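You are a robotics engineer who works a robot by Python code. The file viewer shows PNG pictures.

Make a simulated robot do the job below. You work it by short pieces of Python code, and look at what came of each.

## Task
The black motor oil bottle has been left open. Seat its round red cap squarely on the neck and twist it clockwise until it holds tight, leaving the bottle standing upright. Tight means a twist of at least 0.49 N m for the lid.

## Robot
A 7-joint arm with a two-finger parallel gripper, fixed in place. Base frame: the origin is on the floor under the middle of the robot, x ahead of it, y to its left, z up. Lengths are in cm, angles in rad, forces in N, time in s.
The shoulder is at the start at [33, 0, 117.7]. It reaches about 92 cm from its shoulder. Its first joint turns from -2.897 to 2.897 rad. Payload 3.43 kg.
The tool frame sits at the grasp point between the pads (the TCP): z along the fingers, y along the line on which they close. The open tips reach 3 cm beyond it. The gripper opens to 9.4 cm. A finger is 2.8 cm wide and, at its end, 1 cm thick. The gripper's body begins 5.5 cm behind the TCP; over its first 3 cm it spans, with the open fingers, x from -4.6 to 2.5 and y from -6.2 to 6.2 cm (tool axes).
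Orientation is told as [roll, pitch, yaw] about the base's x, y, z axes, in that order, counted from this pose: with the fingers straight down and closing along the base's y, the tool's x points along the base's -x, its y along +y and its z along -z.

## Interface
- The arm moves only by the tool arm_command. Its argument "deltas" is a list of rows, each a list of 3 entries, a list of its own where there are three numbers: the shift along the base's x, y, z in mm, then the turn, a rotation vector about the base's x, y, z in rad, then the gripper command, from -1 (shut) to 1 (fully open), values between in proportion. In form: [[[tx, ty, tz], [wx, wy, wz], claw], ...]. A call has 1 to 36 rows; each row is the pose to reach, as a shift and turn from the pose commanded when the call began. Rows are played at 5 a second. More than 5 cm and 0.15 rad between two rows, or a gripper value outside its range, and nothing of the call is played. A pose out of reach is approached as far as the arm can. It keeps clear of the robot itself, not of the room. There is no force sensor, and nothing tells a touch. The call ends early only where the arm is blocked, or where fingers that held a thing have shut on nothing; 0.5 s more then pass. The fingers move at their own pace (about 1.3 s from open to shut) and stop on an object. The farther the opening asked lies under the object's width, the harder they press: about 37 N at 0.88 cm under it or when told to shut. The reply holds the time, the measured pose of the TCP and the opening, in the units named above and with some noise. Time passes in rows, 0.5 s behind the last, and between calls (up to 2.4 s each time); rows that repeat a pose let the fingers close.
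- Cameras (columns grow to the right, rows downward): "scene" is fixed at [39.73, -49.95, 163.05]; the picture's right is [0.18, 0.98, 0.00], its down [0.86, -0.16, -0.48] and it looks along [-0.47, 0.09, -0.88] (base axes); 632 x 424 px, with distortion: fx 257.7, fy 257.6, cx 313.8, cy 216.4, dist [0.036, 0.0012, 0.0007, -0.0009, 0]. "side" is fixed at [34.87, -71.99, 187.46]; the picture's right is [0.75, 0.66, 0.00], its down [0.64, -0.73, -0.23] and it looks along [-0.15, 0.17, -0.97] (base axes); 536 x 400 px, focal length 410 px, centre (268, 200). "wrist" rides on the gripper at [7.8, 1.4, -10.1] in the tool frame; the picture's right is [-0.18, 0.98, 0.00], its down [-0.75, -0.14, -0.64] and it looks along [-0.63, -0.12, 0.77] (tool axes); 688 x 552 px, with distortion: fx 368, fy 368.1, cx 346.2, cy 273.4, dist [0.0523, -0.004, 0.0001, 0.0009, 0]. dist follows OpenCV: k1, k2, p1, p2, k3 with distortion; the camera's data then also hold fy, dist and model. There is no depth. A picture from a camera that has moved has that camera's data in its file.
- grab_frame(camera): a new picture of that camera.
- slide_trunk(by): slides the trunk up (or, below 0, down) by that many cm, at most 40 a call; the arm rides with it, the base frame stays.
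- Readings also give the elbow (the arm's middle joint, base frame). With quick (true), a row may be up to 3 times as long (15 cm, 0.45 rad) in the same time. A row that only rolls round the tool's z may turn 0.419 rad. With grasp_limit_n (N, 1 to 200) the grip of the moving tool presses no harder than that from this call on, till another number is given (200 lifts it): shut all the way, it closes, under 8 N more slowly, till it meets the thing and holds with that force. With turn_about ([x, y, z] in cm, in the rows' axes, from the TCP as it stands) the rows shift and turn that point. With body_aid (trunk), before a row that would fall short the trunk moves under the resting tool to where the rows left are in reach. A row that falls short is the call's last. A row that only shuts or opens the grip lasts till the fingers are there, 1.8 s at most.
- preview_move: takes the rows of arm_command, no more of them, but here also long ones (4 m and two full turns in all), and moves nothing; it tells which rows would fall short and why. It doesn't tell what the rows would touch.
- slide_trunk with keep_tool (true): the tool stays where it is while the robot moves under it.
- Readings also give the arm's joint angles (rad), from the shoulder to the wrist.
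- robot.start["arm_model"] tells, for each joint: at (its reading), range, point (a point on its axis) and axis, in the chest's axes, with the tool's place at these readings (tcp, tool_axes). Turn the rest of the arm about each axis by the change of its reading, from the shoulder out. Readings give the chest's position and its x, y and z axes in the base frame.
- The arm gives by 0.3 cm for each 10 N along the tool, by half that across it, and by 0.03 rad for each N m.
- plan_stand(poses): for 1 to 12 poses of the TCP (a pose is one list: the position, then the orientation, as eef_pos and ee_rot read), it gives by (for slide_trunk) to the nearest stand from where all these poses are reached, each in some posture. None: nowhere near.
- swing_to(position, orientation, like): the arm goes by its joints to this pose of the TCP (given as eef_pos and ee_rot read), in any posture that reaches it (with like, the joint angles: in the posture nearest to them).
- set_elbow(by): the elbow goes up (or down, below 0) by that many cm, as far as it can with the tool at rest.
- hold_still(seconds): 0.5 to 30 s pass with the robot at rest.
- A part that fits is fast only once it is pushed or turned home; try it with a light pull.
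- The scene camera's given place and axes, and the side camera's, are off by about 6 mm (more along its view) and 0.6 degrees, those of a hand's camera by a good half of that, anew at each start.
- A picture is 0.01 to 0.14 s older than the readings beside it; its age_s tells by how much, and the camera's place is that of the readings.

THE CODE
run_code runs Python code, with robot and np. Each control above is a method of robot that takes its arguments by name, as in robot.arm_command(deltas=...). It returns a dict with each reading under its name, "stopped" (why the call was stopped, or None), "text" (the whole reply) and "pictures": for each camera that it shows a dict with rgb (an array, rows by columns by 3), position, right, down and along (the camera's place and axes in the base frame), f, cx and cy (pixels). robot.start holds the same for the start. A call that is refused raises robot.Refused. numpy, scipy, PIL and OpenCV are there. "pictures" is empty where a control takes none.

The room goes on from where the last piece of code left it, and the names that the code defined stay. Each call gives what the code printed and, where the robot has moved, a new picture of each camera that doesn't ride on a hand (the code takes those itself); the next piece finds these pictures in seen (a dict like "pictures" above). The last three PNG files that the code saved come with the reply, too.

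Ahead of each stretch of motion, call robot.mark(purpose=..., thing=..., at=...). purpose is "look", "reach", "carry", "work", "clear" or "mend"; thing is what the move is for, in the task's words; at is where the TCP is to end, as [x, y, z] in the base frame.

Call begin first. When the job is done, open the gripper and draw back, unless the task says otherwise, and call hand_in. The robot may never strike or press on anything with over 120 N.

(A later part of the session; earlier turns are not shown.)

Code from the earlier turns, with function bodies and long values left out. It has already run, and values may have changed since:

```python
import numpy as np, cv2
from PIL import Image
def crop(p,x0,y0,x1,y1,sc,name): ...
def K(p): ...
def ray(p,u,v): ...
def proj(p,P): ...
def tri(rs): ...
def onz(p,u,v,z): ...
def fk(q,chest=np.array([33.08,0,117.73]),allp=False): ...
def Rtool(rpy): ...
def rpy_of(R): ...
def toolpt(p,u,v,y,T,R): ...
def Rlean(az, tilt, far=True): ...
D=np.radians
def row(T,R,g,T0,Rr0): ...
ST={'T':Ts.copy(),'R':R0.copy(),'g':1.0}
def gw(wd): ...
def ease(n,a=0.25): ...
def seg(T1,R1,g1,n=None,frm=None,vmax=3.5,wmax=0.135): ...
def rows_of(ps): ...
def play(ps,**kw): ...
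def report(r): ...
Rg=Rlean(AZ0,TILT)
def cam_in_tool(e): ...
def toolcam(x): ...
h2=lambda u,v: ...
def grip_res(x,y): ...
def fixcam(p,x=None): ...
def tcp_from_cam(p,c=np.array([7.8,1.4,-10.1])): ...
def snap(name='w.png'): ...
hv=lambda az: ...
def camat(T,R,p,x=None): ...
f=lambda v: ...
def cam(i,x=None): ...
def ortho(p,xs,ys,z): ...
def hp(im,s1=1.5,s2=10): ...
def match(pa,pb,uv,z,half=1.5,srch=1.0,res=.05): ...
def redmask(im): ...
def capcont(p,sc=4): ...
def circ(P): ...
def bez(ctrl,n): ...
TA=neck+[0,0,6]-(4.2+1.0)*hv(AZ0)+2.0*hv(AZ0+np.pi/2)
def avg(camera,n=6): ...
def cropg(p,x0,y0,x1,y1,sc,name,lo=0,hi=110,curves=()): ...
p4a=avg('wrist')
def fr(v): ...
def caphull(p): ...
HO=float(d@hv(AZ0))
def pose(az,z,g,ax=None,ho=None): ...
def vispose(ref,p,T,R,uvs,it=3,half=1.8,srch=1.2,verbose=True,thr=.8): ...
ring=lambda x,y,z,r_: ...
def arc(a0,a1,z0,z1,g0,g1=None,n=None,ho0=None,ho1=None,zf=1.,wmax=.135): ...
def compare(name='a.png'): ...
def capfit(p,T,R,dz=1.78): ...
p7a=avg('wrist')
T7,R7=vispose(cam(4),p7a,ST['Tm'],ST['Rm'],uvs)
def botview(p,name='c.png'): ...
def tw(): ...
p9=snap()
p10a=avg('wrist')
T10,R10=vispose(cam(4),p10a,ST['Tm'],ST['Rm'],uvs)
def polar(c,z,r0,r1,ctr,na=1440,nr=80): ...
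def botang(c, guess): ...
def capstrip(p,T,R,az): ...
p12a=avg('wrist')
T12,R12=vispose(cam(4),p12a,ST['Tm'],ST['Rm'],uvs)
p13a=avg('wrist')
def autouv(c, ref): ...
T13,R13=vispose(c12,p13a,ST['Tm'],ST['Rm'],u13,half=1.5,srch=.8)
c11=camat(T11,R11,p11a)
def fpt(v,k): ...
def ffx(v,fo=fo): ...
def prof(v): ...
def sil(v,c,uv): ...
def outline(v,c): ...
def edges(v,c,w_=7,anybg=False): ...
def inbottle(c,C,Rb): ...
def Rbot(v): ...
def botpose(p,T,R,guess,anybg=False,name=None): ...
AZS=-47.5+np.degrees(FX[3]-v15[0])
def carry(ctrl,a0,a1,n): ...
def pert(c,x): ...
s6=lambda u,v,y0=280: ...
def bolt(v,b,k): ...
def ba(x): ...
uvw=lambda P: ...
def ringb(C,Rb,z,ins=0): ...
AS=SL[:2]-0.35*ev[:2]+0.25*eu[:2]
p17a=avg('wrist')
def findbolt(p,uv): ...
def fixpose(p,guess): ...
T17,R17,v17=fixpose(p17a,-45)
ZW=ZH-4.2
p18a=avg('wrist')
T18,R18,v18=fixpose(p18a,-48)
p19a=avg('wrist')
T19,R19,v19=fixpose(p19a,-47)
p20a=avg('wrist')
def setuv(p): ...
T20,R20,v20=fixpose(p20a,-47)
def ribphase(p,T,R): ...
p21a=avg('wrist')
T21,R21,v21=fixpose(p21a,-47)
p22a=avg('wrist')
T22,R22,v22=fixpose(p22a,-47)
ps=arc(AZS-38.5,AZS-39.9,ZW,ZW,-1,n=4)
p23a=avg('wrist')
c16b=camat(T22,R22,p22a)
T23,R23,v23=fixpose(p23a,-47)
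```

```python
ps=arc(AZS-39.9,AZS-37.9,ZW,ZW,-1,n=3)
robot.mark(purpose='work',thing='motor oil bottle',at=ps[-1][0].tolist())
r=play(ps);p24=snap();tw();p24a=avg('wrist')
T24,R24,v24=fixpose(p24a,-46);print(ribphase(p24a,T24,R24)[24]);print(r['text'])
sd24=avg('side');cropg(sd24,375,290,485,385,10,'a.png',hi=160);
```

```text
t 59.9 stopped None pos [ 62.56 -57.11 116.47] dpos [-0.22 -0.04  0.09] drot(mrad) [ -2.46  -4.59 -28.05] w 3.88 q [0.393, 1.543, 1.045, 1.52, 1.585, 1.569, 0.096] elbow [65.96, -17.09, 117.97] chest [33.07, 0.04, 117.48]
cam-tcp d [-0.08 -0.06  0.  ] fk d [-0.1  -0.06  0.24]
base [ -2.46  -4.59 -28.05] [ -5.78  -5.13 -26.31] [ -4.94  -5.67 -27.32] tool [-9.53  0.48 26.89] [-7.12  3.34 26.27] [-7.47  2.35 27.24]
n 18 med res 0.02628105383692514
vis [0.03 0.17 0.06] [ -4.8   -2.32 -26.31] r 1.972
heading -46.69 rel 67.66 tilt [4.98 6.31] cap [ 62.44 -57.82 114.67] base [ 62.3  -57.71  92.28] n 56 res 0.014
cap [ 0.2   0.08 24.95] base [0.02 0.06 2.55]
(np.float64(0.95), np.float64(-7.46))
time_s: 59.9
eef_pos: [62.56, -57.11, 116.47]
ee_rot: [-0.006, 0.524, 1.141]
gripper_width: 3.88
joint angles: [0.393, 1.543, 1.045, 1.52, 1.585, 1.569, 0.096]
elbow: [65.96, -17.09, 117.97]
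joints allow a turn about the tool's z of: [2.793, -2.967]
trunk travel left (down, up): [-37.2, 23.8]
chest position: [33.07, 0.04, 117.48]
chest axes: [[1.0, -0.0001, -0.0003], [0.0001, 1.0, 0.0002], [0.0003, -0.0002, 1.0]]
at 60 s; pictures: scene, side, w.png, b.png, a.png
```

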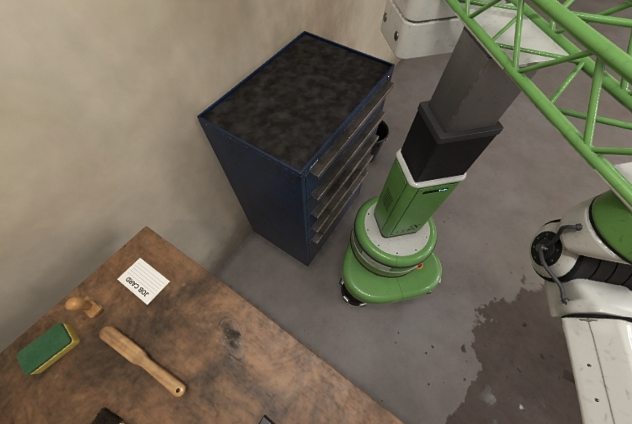

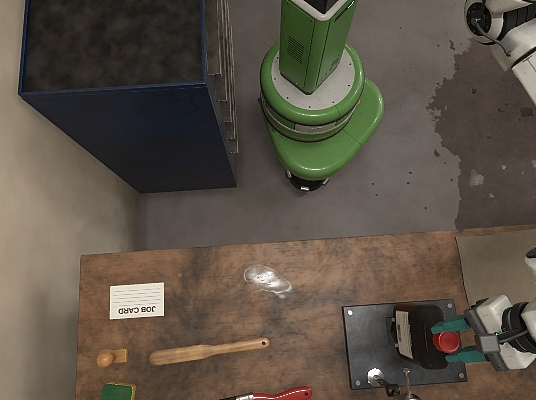

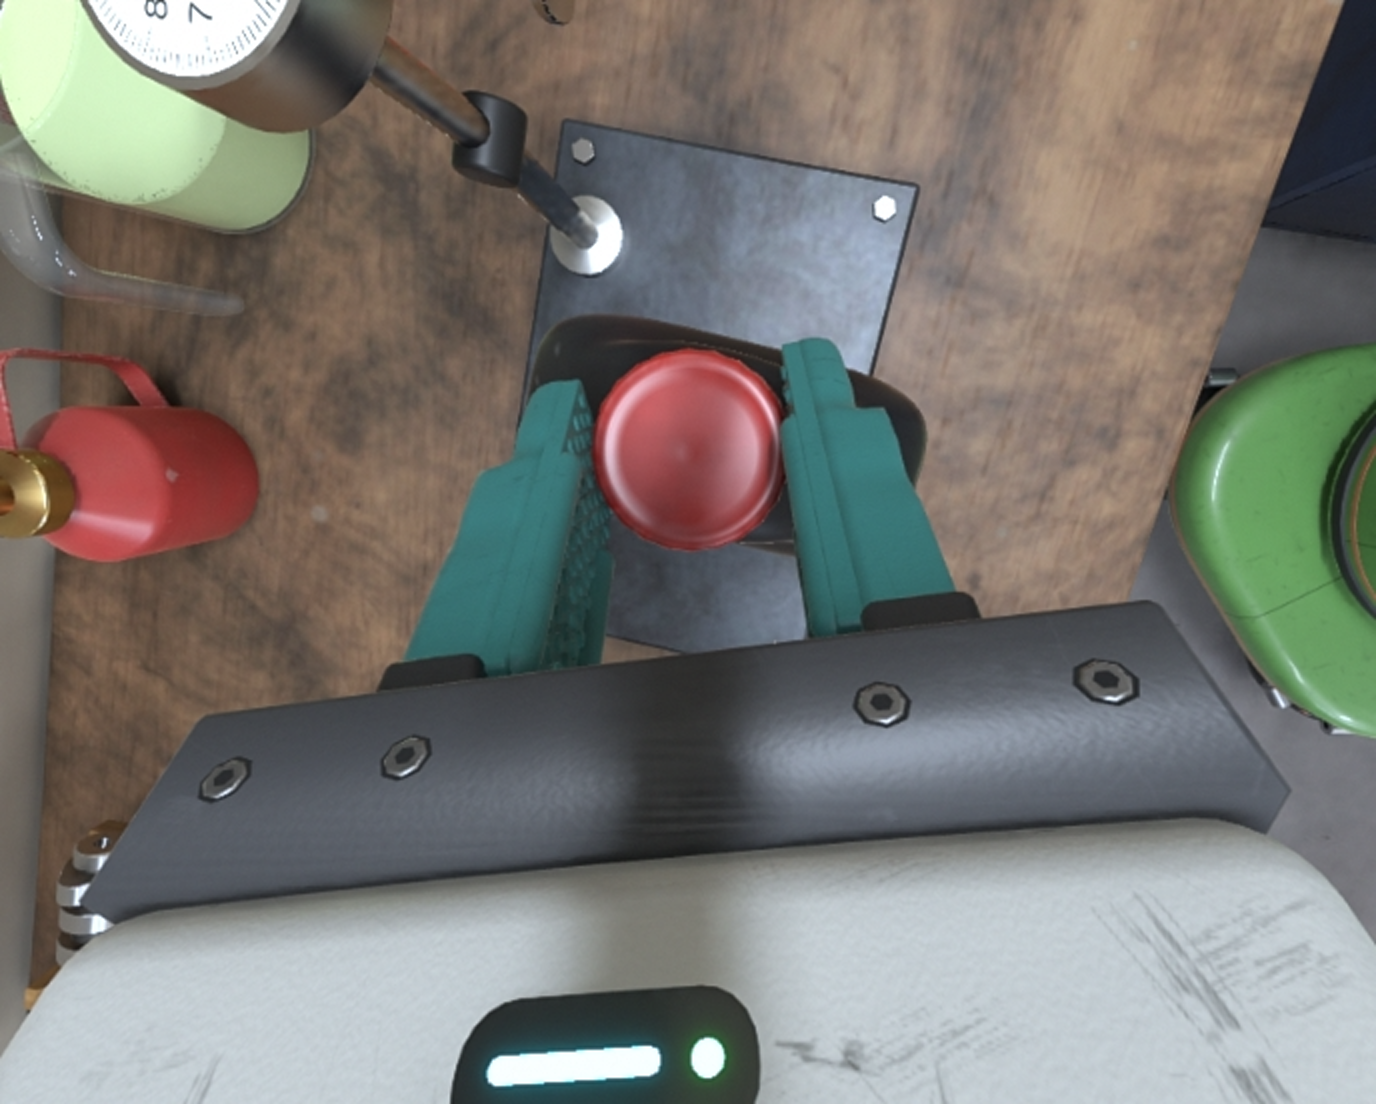

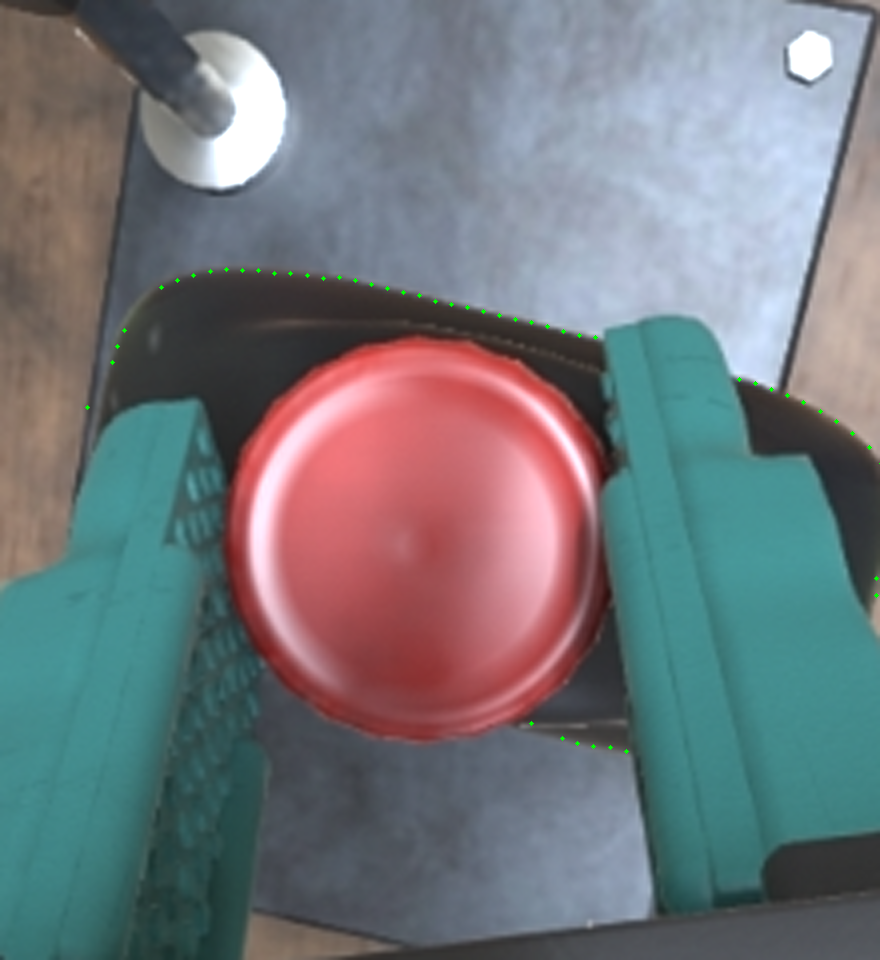

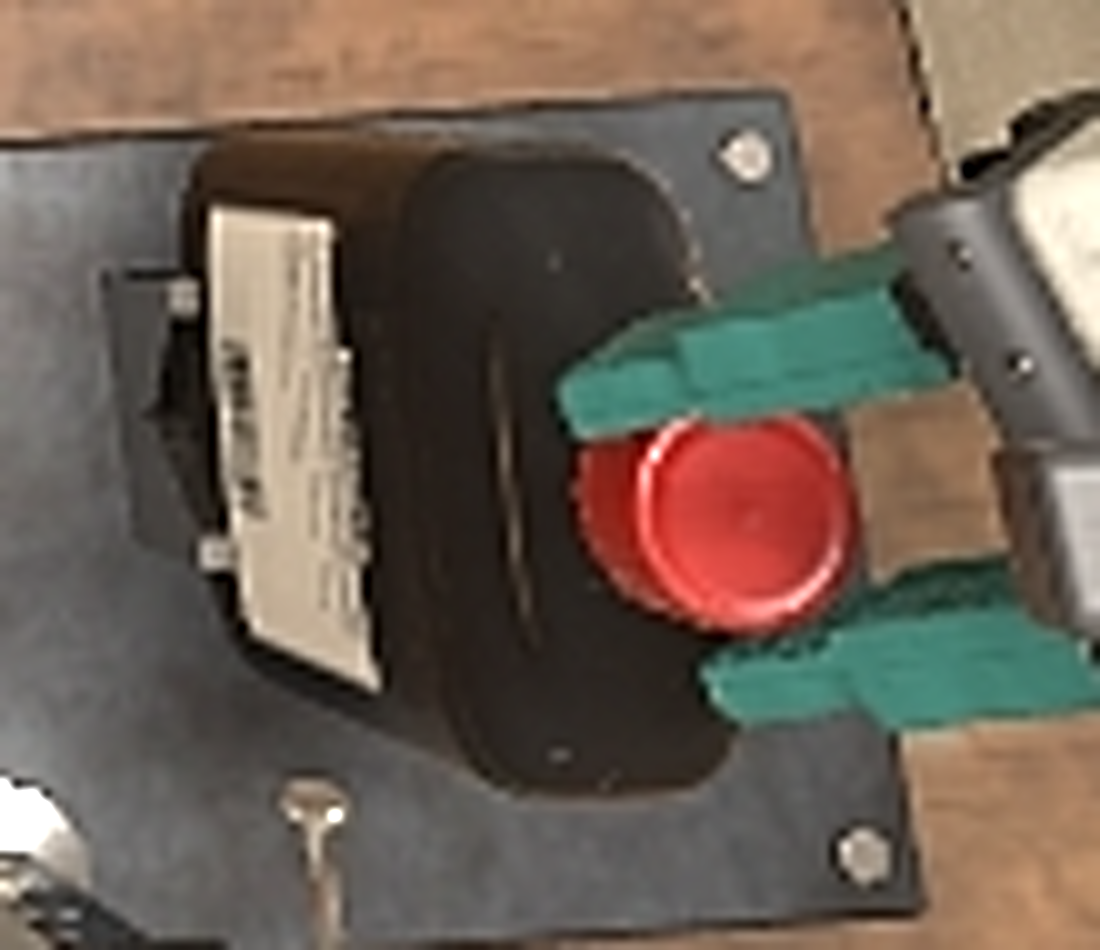

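```python
A1=AZS-37.9;A2=-14.9-67.7
HOME=np.array([31.6,-75.38])+(HO-1.0)*hv(D(A2))[:2]
ps=[pose(D(A1),ZW+dz,-1,ax=AS) for dz in (.25,.8,1.6,2.5,3.4)]
ctrl=[[*AS,ZW+3.4],[*AS,124],[50,-63,122],[36,-72,122],[*HOME,119],[*HOME,112.6]]
ps+=carry(ctrl,A1,A2,19)
ps+=[pose(D(A2),z,-1,ax=HOME) for z in (112.2,111.9,111.7,111.6)]
print(np.array([p[0] for p in ps]));pv=robot.preview_move(deltas=rows_of(ps))['text'];print(pv)
assert pv.startswith('every')
robot.mark(purpose='carry',thing='motor oil bottle',at=ps[-1][0].tolist())
r=play(ps);p25=snap();tw();p25a=avg('wrist');AX=HOME.copy()
c_=camat(ST['T'],ST['Rm'],p25a);T25,R25=vispose(c11,p25a,ST['T'],ST['Rm'],autouv(c_,c11),half=1.5,srch=.8);print(T25-ST['T'],capfit(p25a,T25,R25))
botpose(p25a,T25,R25,-15);print(ribphase(p25a,T25,R25)[24]);compare();
```

```text
[[ 62.78 -57.07 116.63]
 [ 62.78 -57.07 117.18]
 [ 62.78 -57.07 117.98]
 [ 62.78 -57.07 118.88]
 [ 62.78 -57.07 119.78]
 [ 62.68 -57.11 120.31]
 [ 61.84 -57.45 121.22]
 [ 60.14 -58.18 121.83]
 [ 57.99 -59.17 122.13]
 [ 55.66 -60.29 122.24]
 [ 53.33 -61.45 122.22]
 [ 51.01 -62.64 122.12]
 [ 48.72 -63.86 121.95]
 [ 46.44 -65.11 121.72]
 [ 44.18 -66.38 121.42]
 [ 41.95 -67.67 121.03]
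 [ 39.76 -68.98 120.54]
 [ 37.61 -70.31 119.89]
 [ 35.54 -71.62 119.02]
 [ 33.65 -72.86 117.77]
 [ 32.28 -73.81 116.09]
 [ 31.64 -74.26 114.36]
 [ 31.47 -74.38 113.11]
 [ 31.45 -74.39 112.6 ]
 [ 31.45 -74.39 112.2 ]
 [ 31.45 -74.39 111.9 ]
 [ 31.45 -74.39 111.7 ]
 [ 31.45 -74.39 111.6 ]]
every row is in reach
t 65.7 stopped None pos [ 31.17 -74.35 111.88] dpos [-0.28  0.04  0.28] drot(mrad) [ 4.45  1.45 -3.45] w 3.88 q [1.124, 1.646, 1.403, 1.225, 1.965, 1.429, -0.904] elbow [45.61, -34.81, 121.29] chest [33.02, 0.01, 117.74]
cam-tcp d [-0.38  0.07  0.27] fk d [-0.23 -0.    0.37]
base [ 4.45  1.45 -3.45] [ 2.99  0.62 -2.4 ] [ 2.81 -0.77 -3.29] tool [-2.47 -4.6   2.56] [-1.4  -3.05  1.96] [-0.67 -2.69  3.41]
n 42 med res 0.025414295947399523
[-0.13  0.07  0.24] (array([ 31.46, -75.29]), np.float64(1.961), np.float64(0.02))
heading -15.80 rel 66.82 tilt [11.78 10.  ] cap [ 31.46 -75.29 110.08] base [ 31.24 -75.03  87.69] n 56 res 0.023
(np.float64(0.94), np.float64(6.69))
at 66 s; pictures: scene, side, w.png, a.png
```

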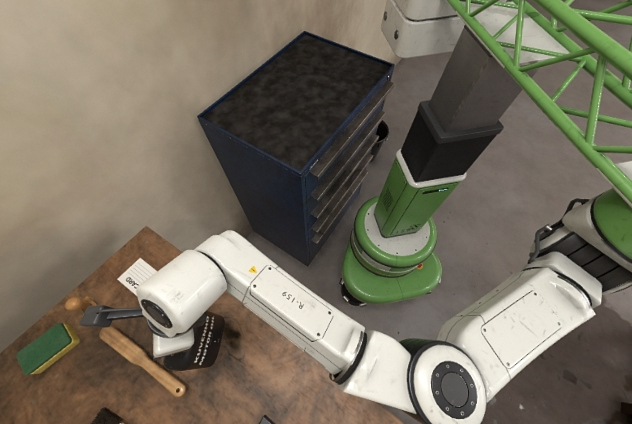

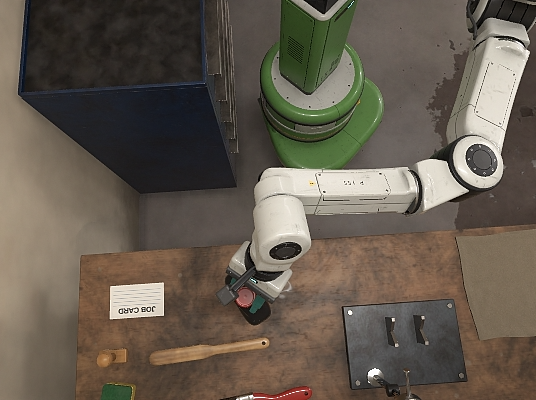

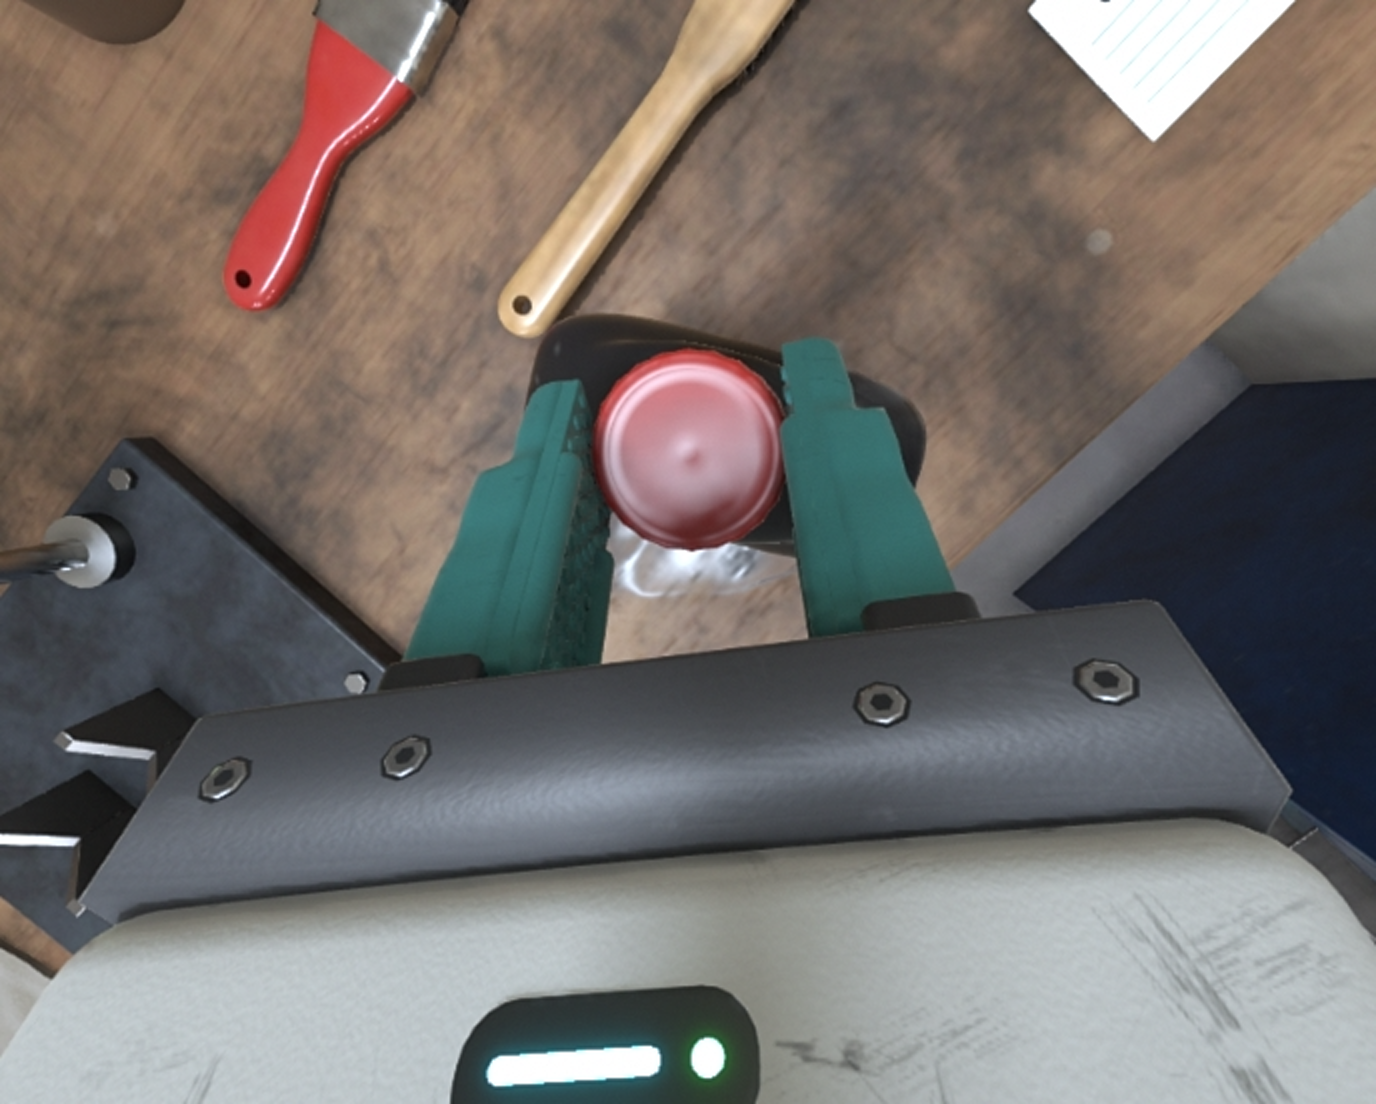

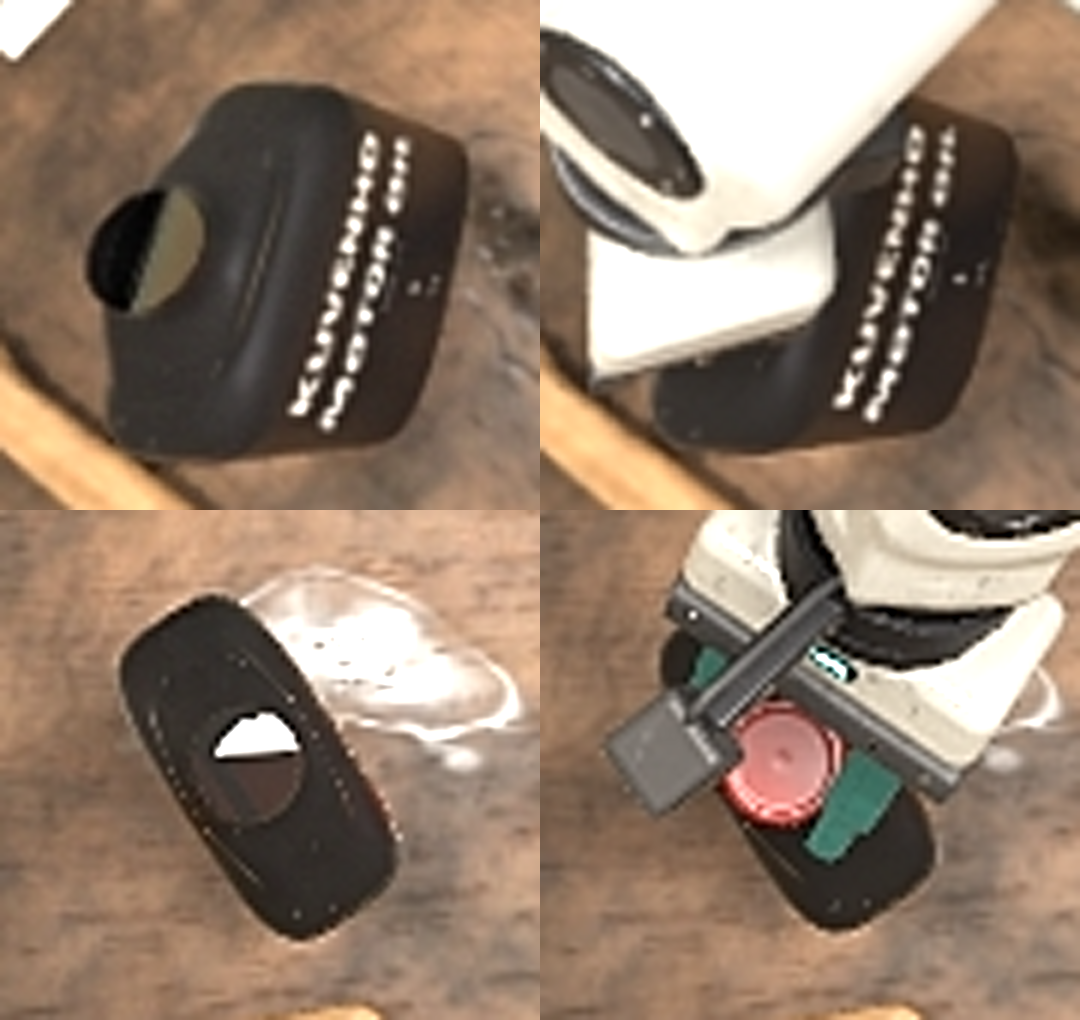

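```python
T0_,Ra=ST['T'].copy(),ST['R'].copy();TE=T0_-16*Ra[:,2]+[0,4,0]
ps=[(T0_,Ra,gw(6.5))]+seg(TE,Ra,1,n=8,frm=(T0_,Ra,gw(6.5)))
pv=robot.preview_move(deltas=rows_of(ps))['text'];print(pv);assert pv.startswith('every')
robot.mark(purpose='clear',thing='motor oil bottle',at=TE.tolist())
r=play(ps);p26=snap();sc26,sd26=compare()
```

```text
every row is in reach
t 69.1 stopped None pos [ 30.23 -62.78 125.38] dpos [-0.19 -0.32 -0.08] drot(mrad) [ 2.47  1.19 -1.45] w 9.27 q [0.944, 1.812, 1.189, 1.634, 1.784, 1.716, -1.107] elbow [51.14, -30.86, 128.08] chest [33.03, 0.11, 117.84]
cam-tcp d [-0.27 -0.12  0.11] fk d [-0.11 -0.04  0.11]
at 69 s; pictures: scene, side, w.png, a.png
```

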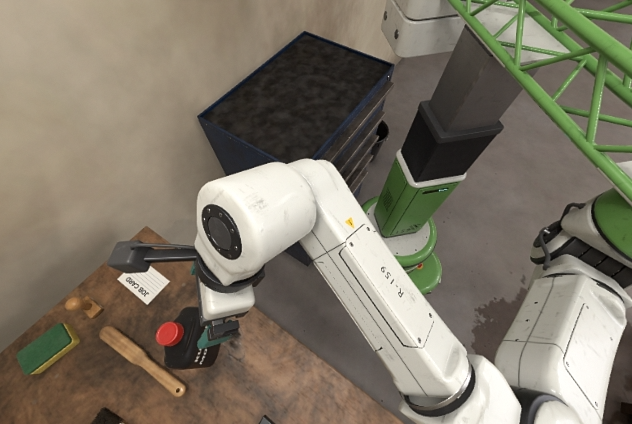

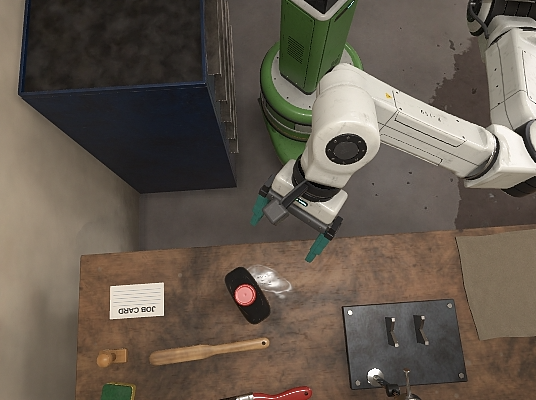

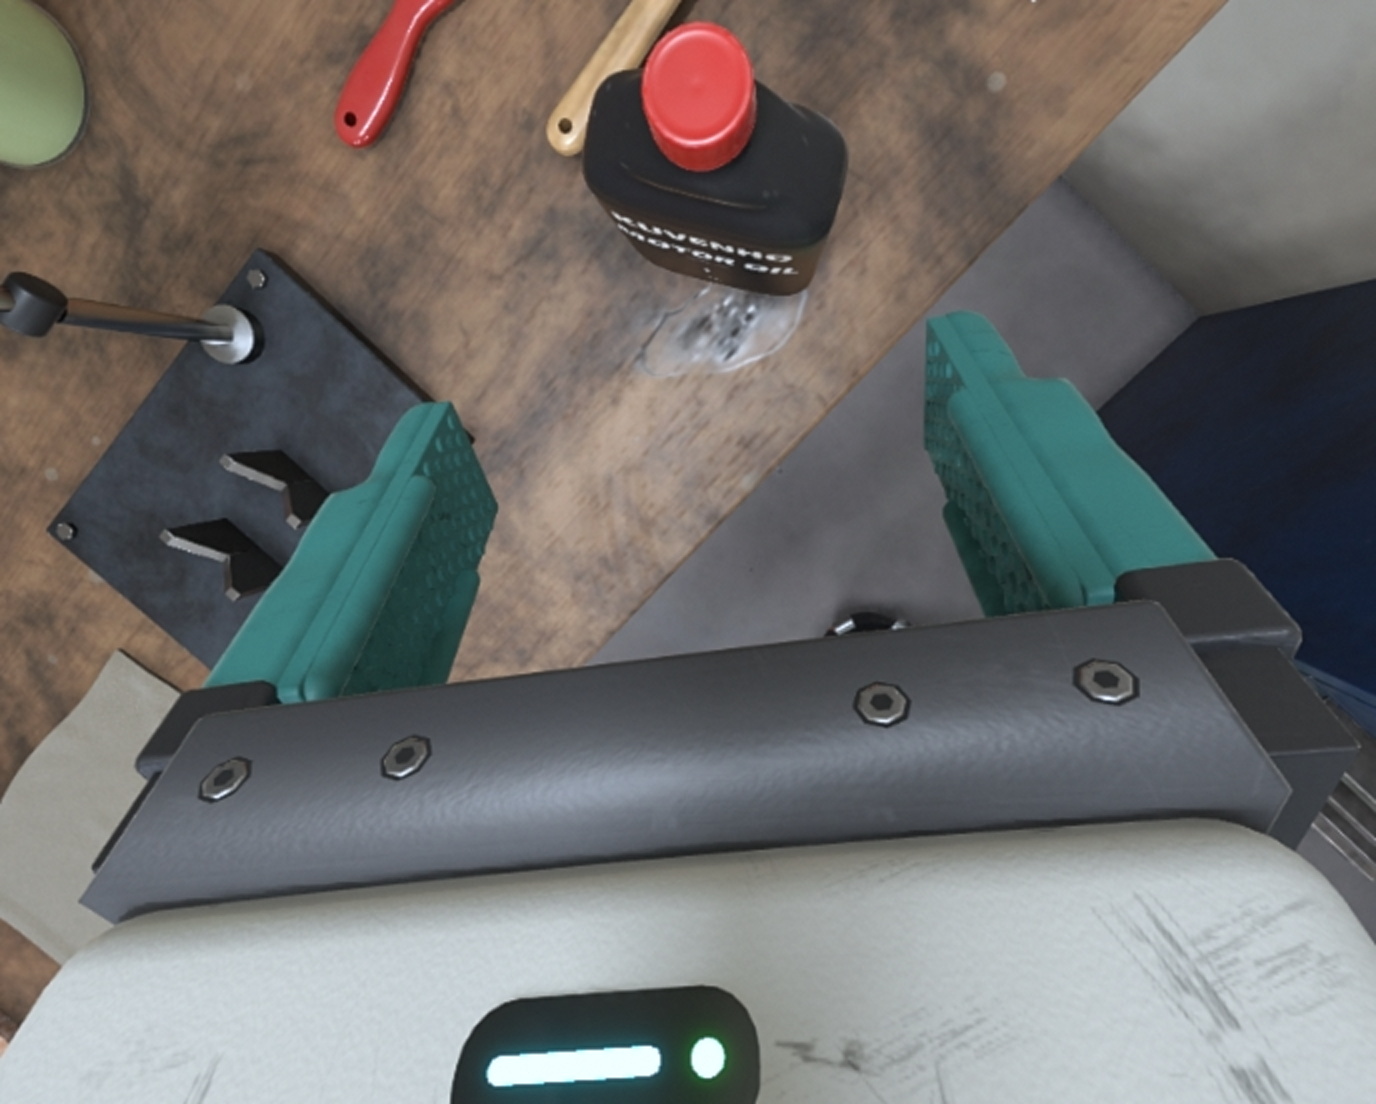

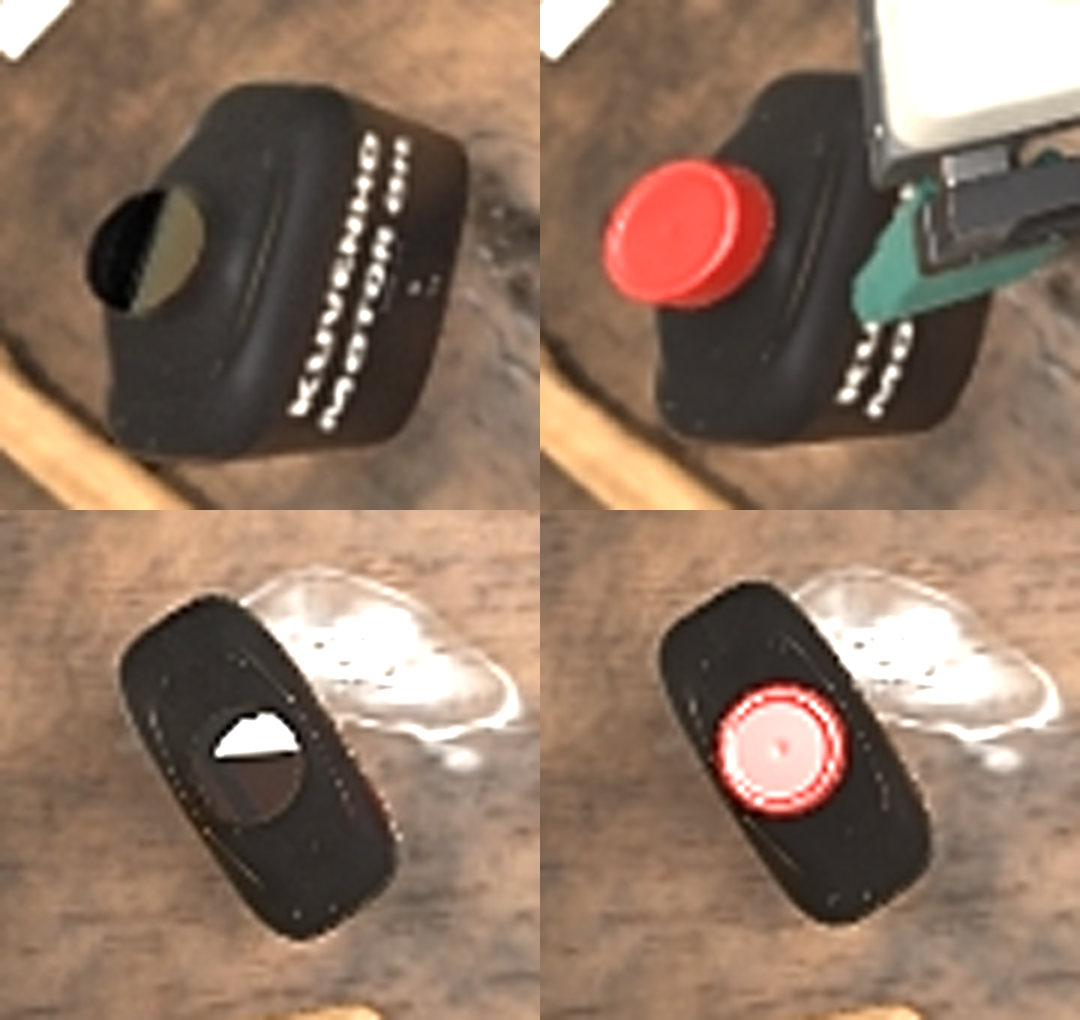

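Request:
hand_in()

```text
Handed in.
```

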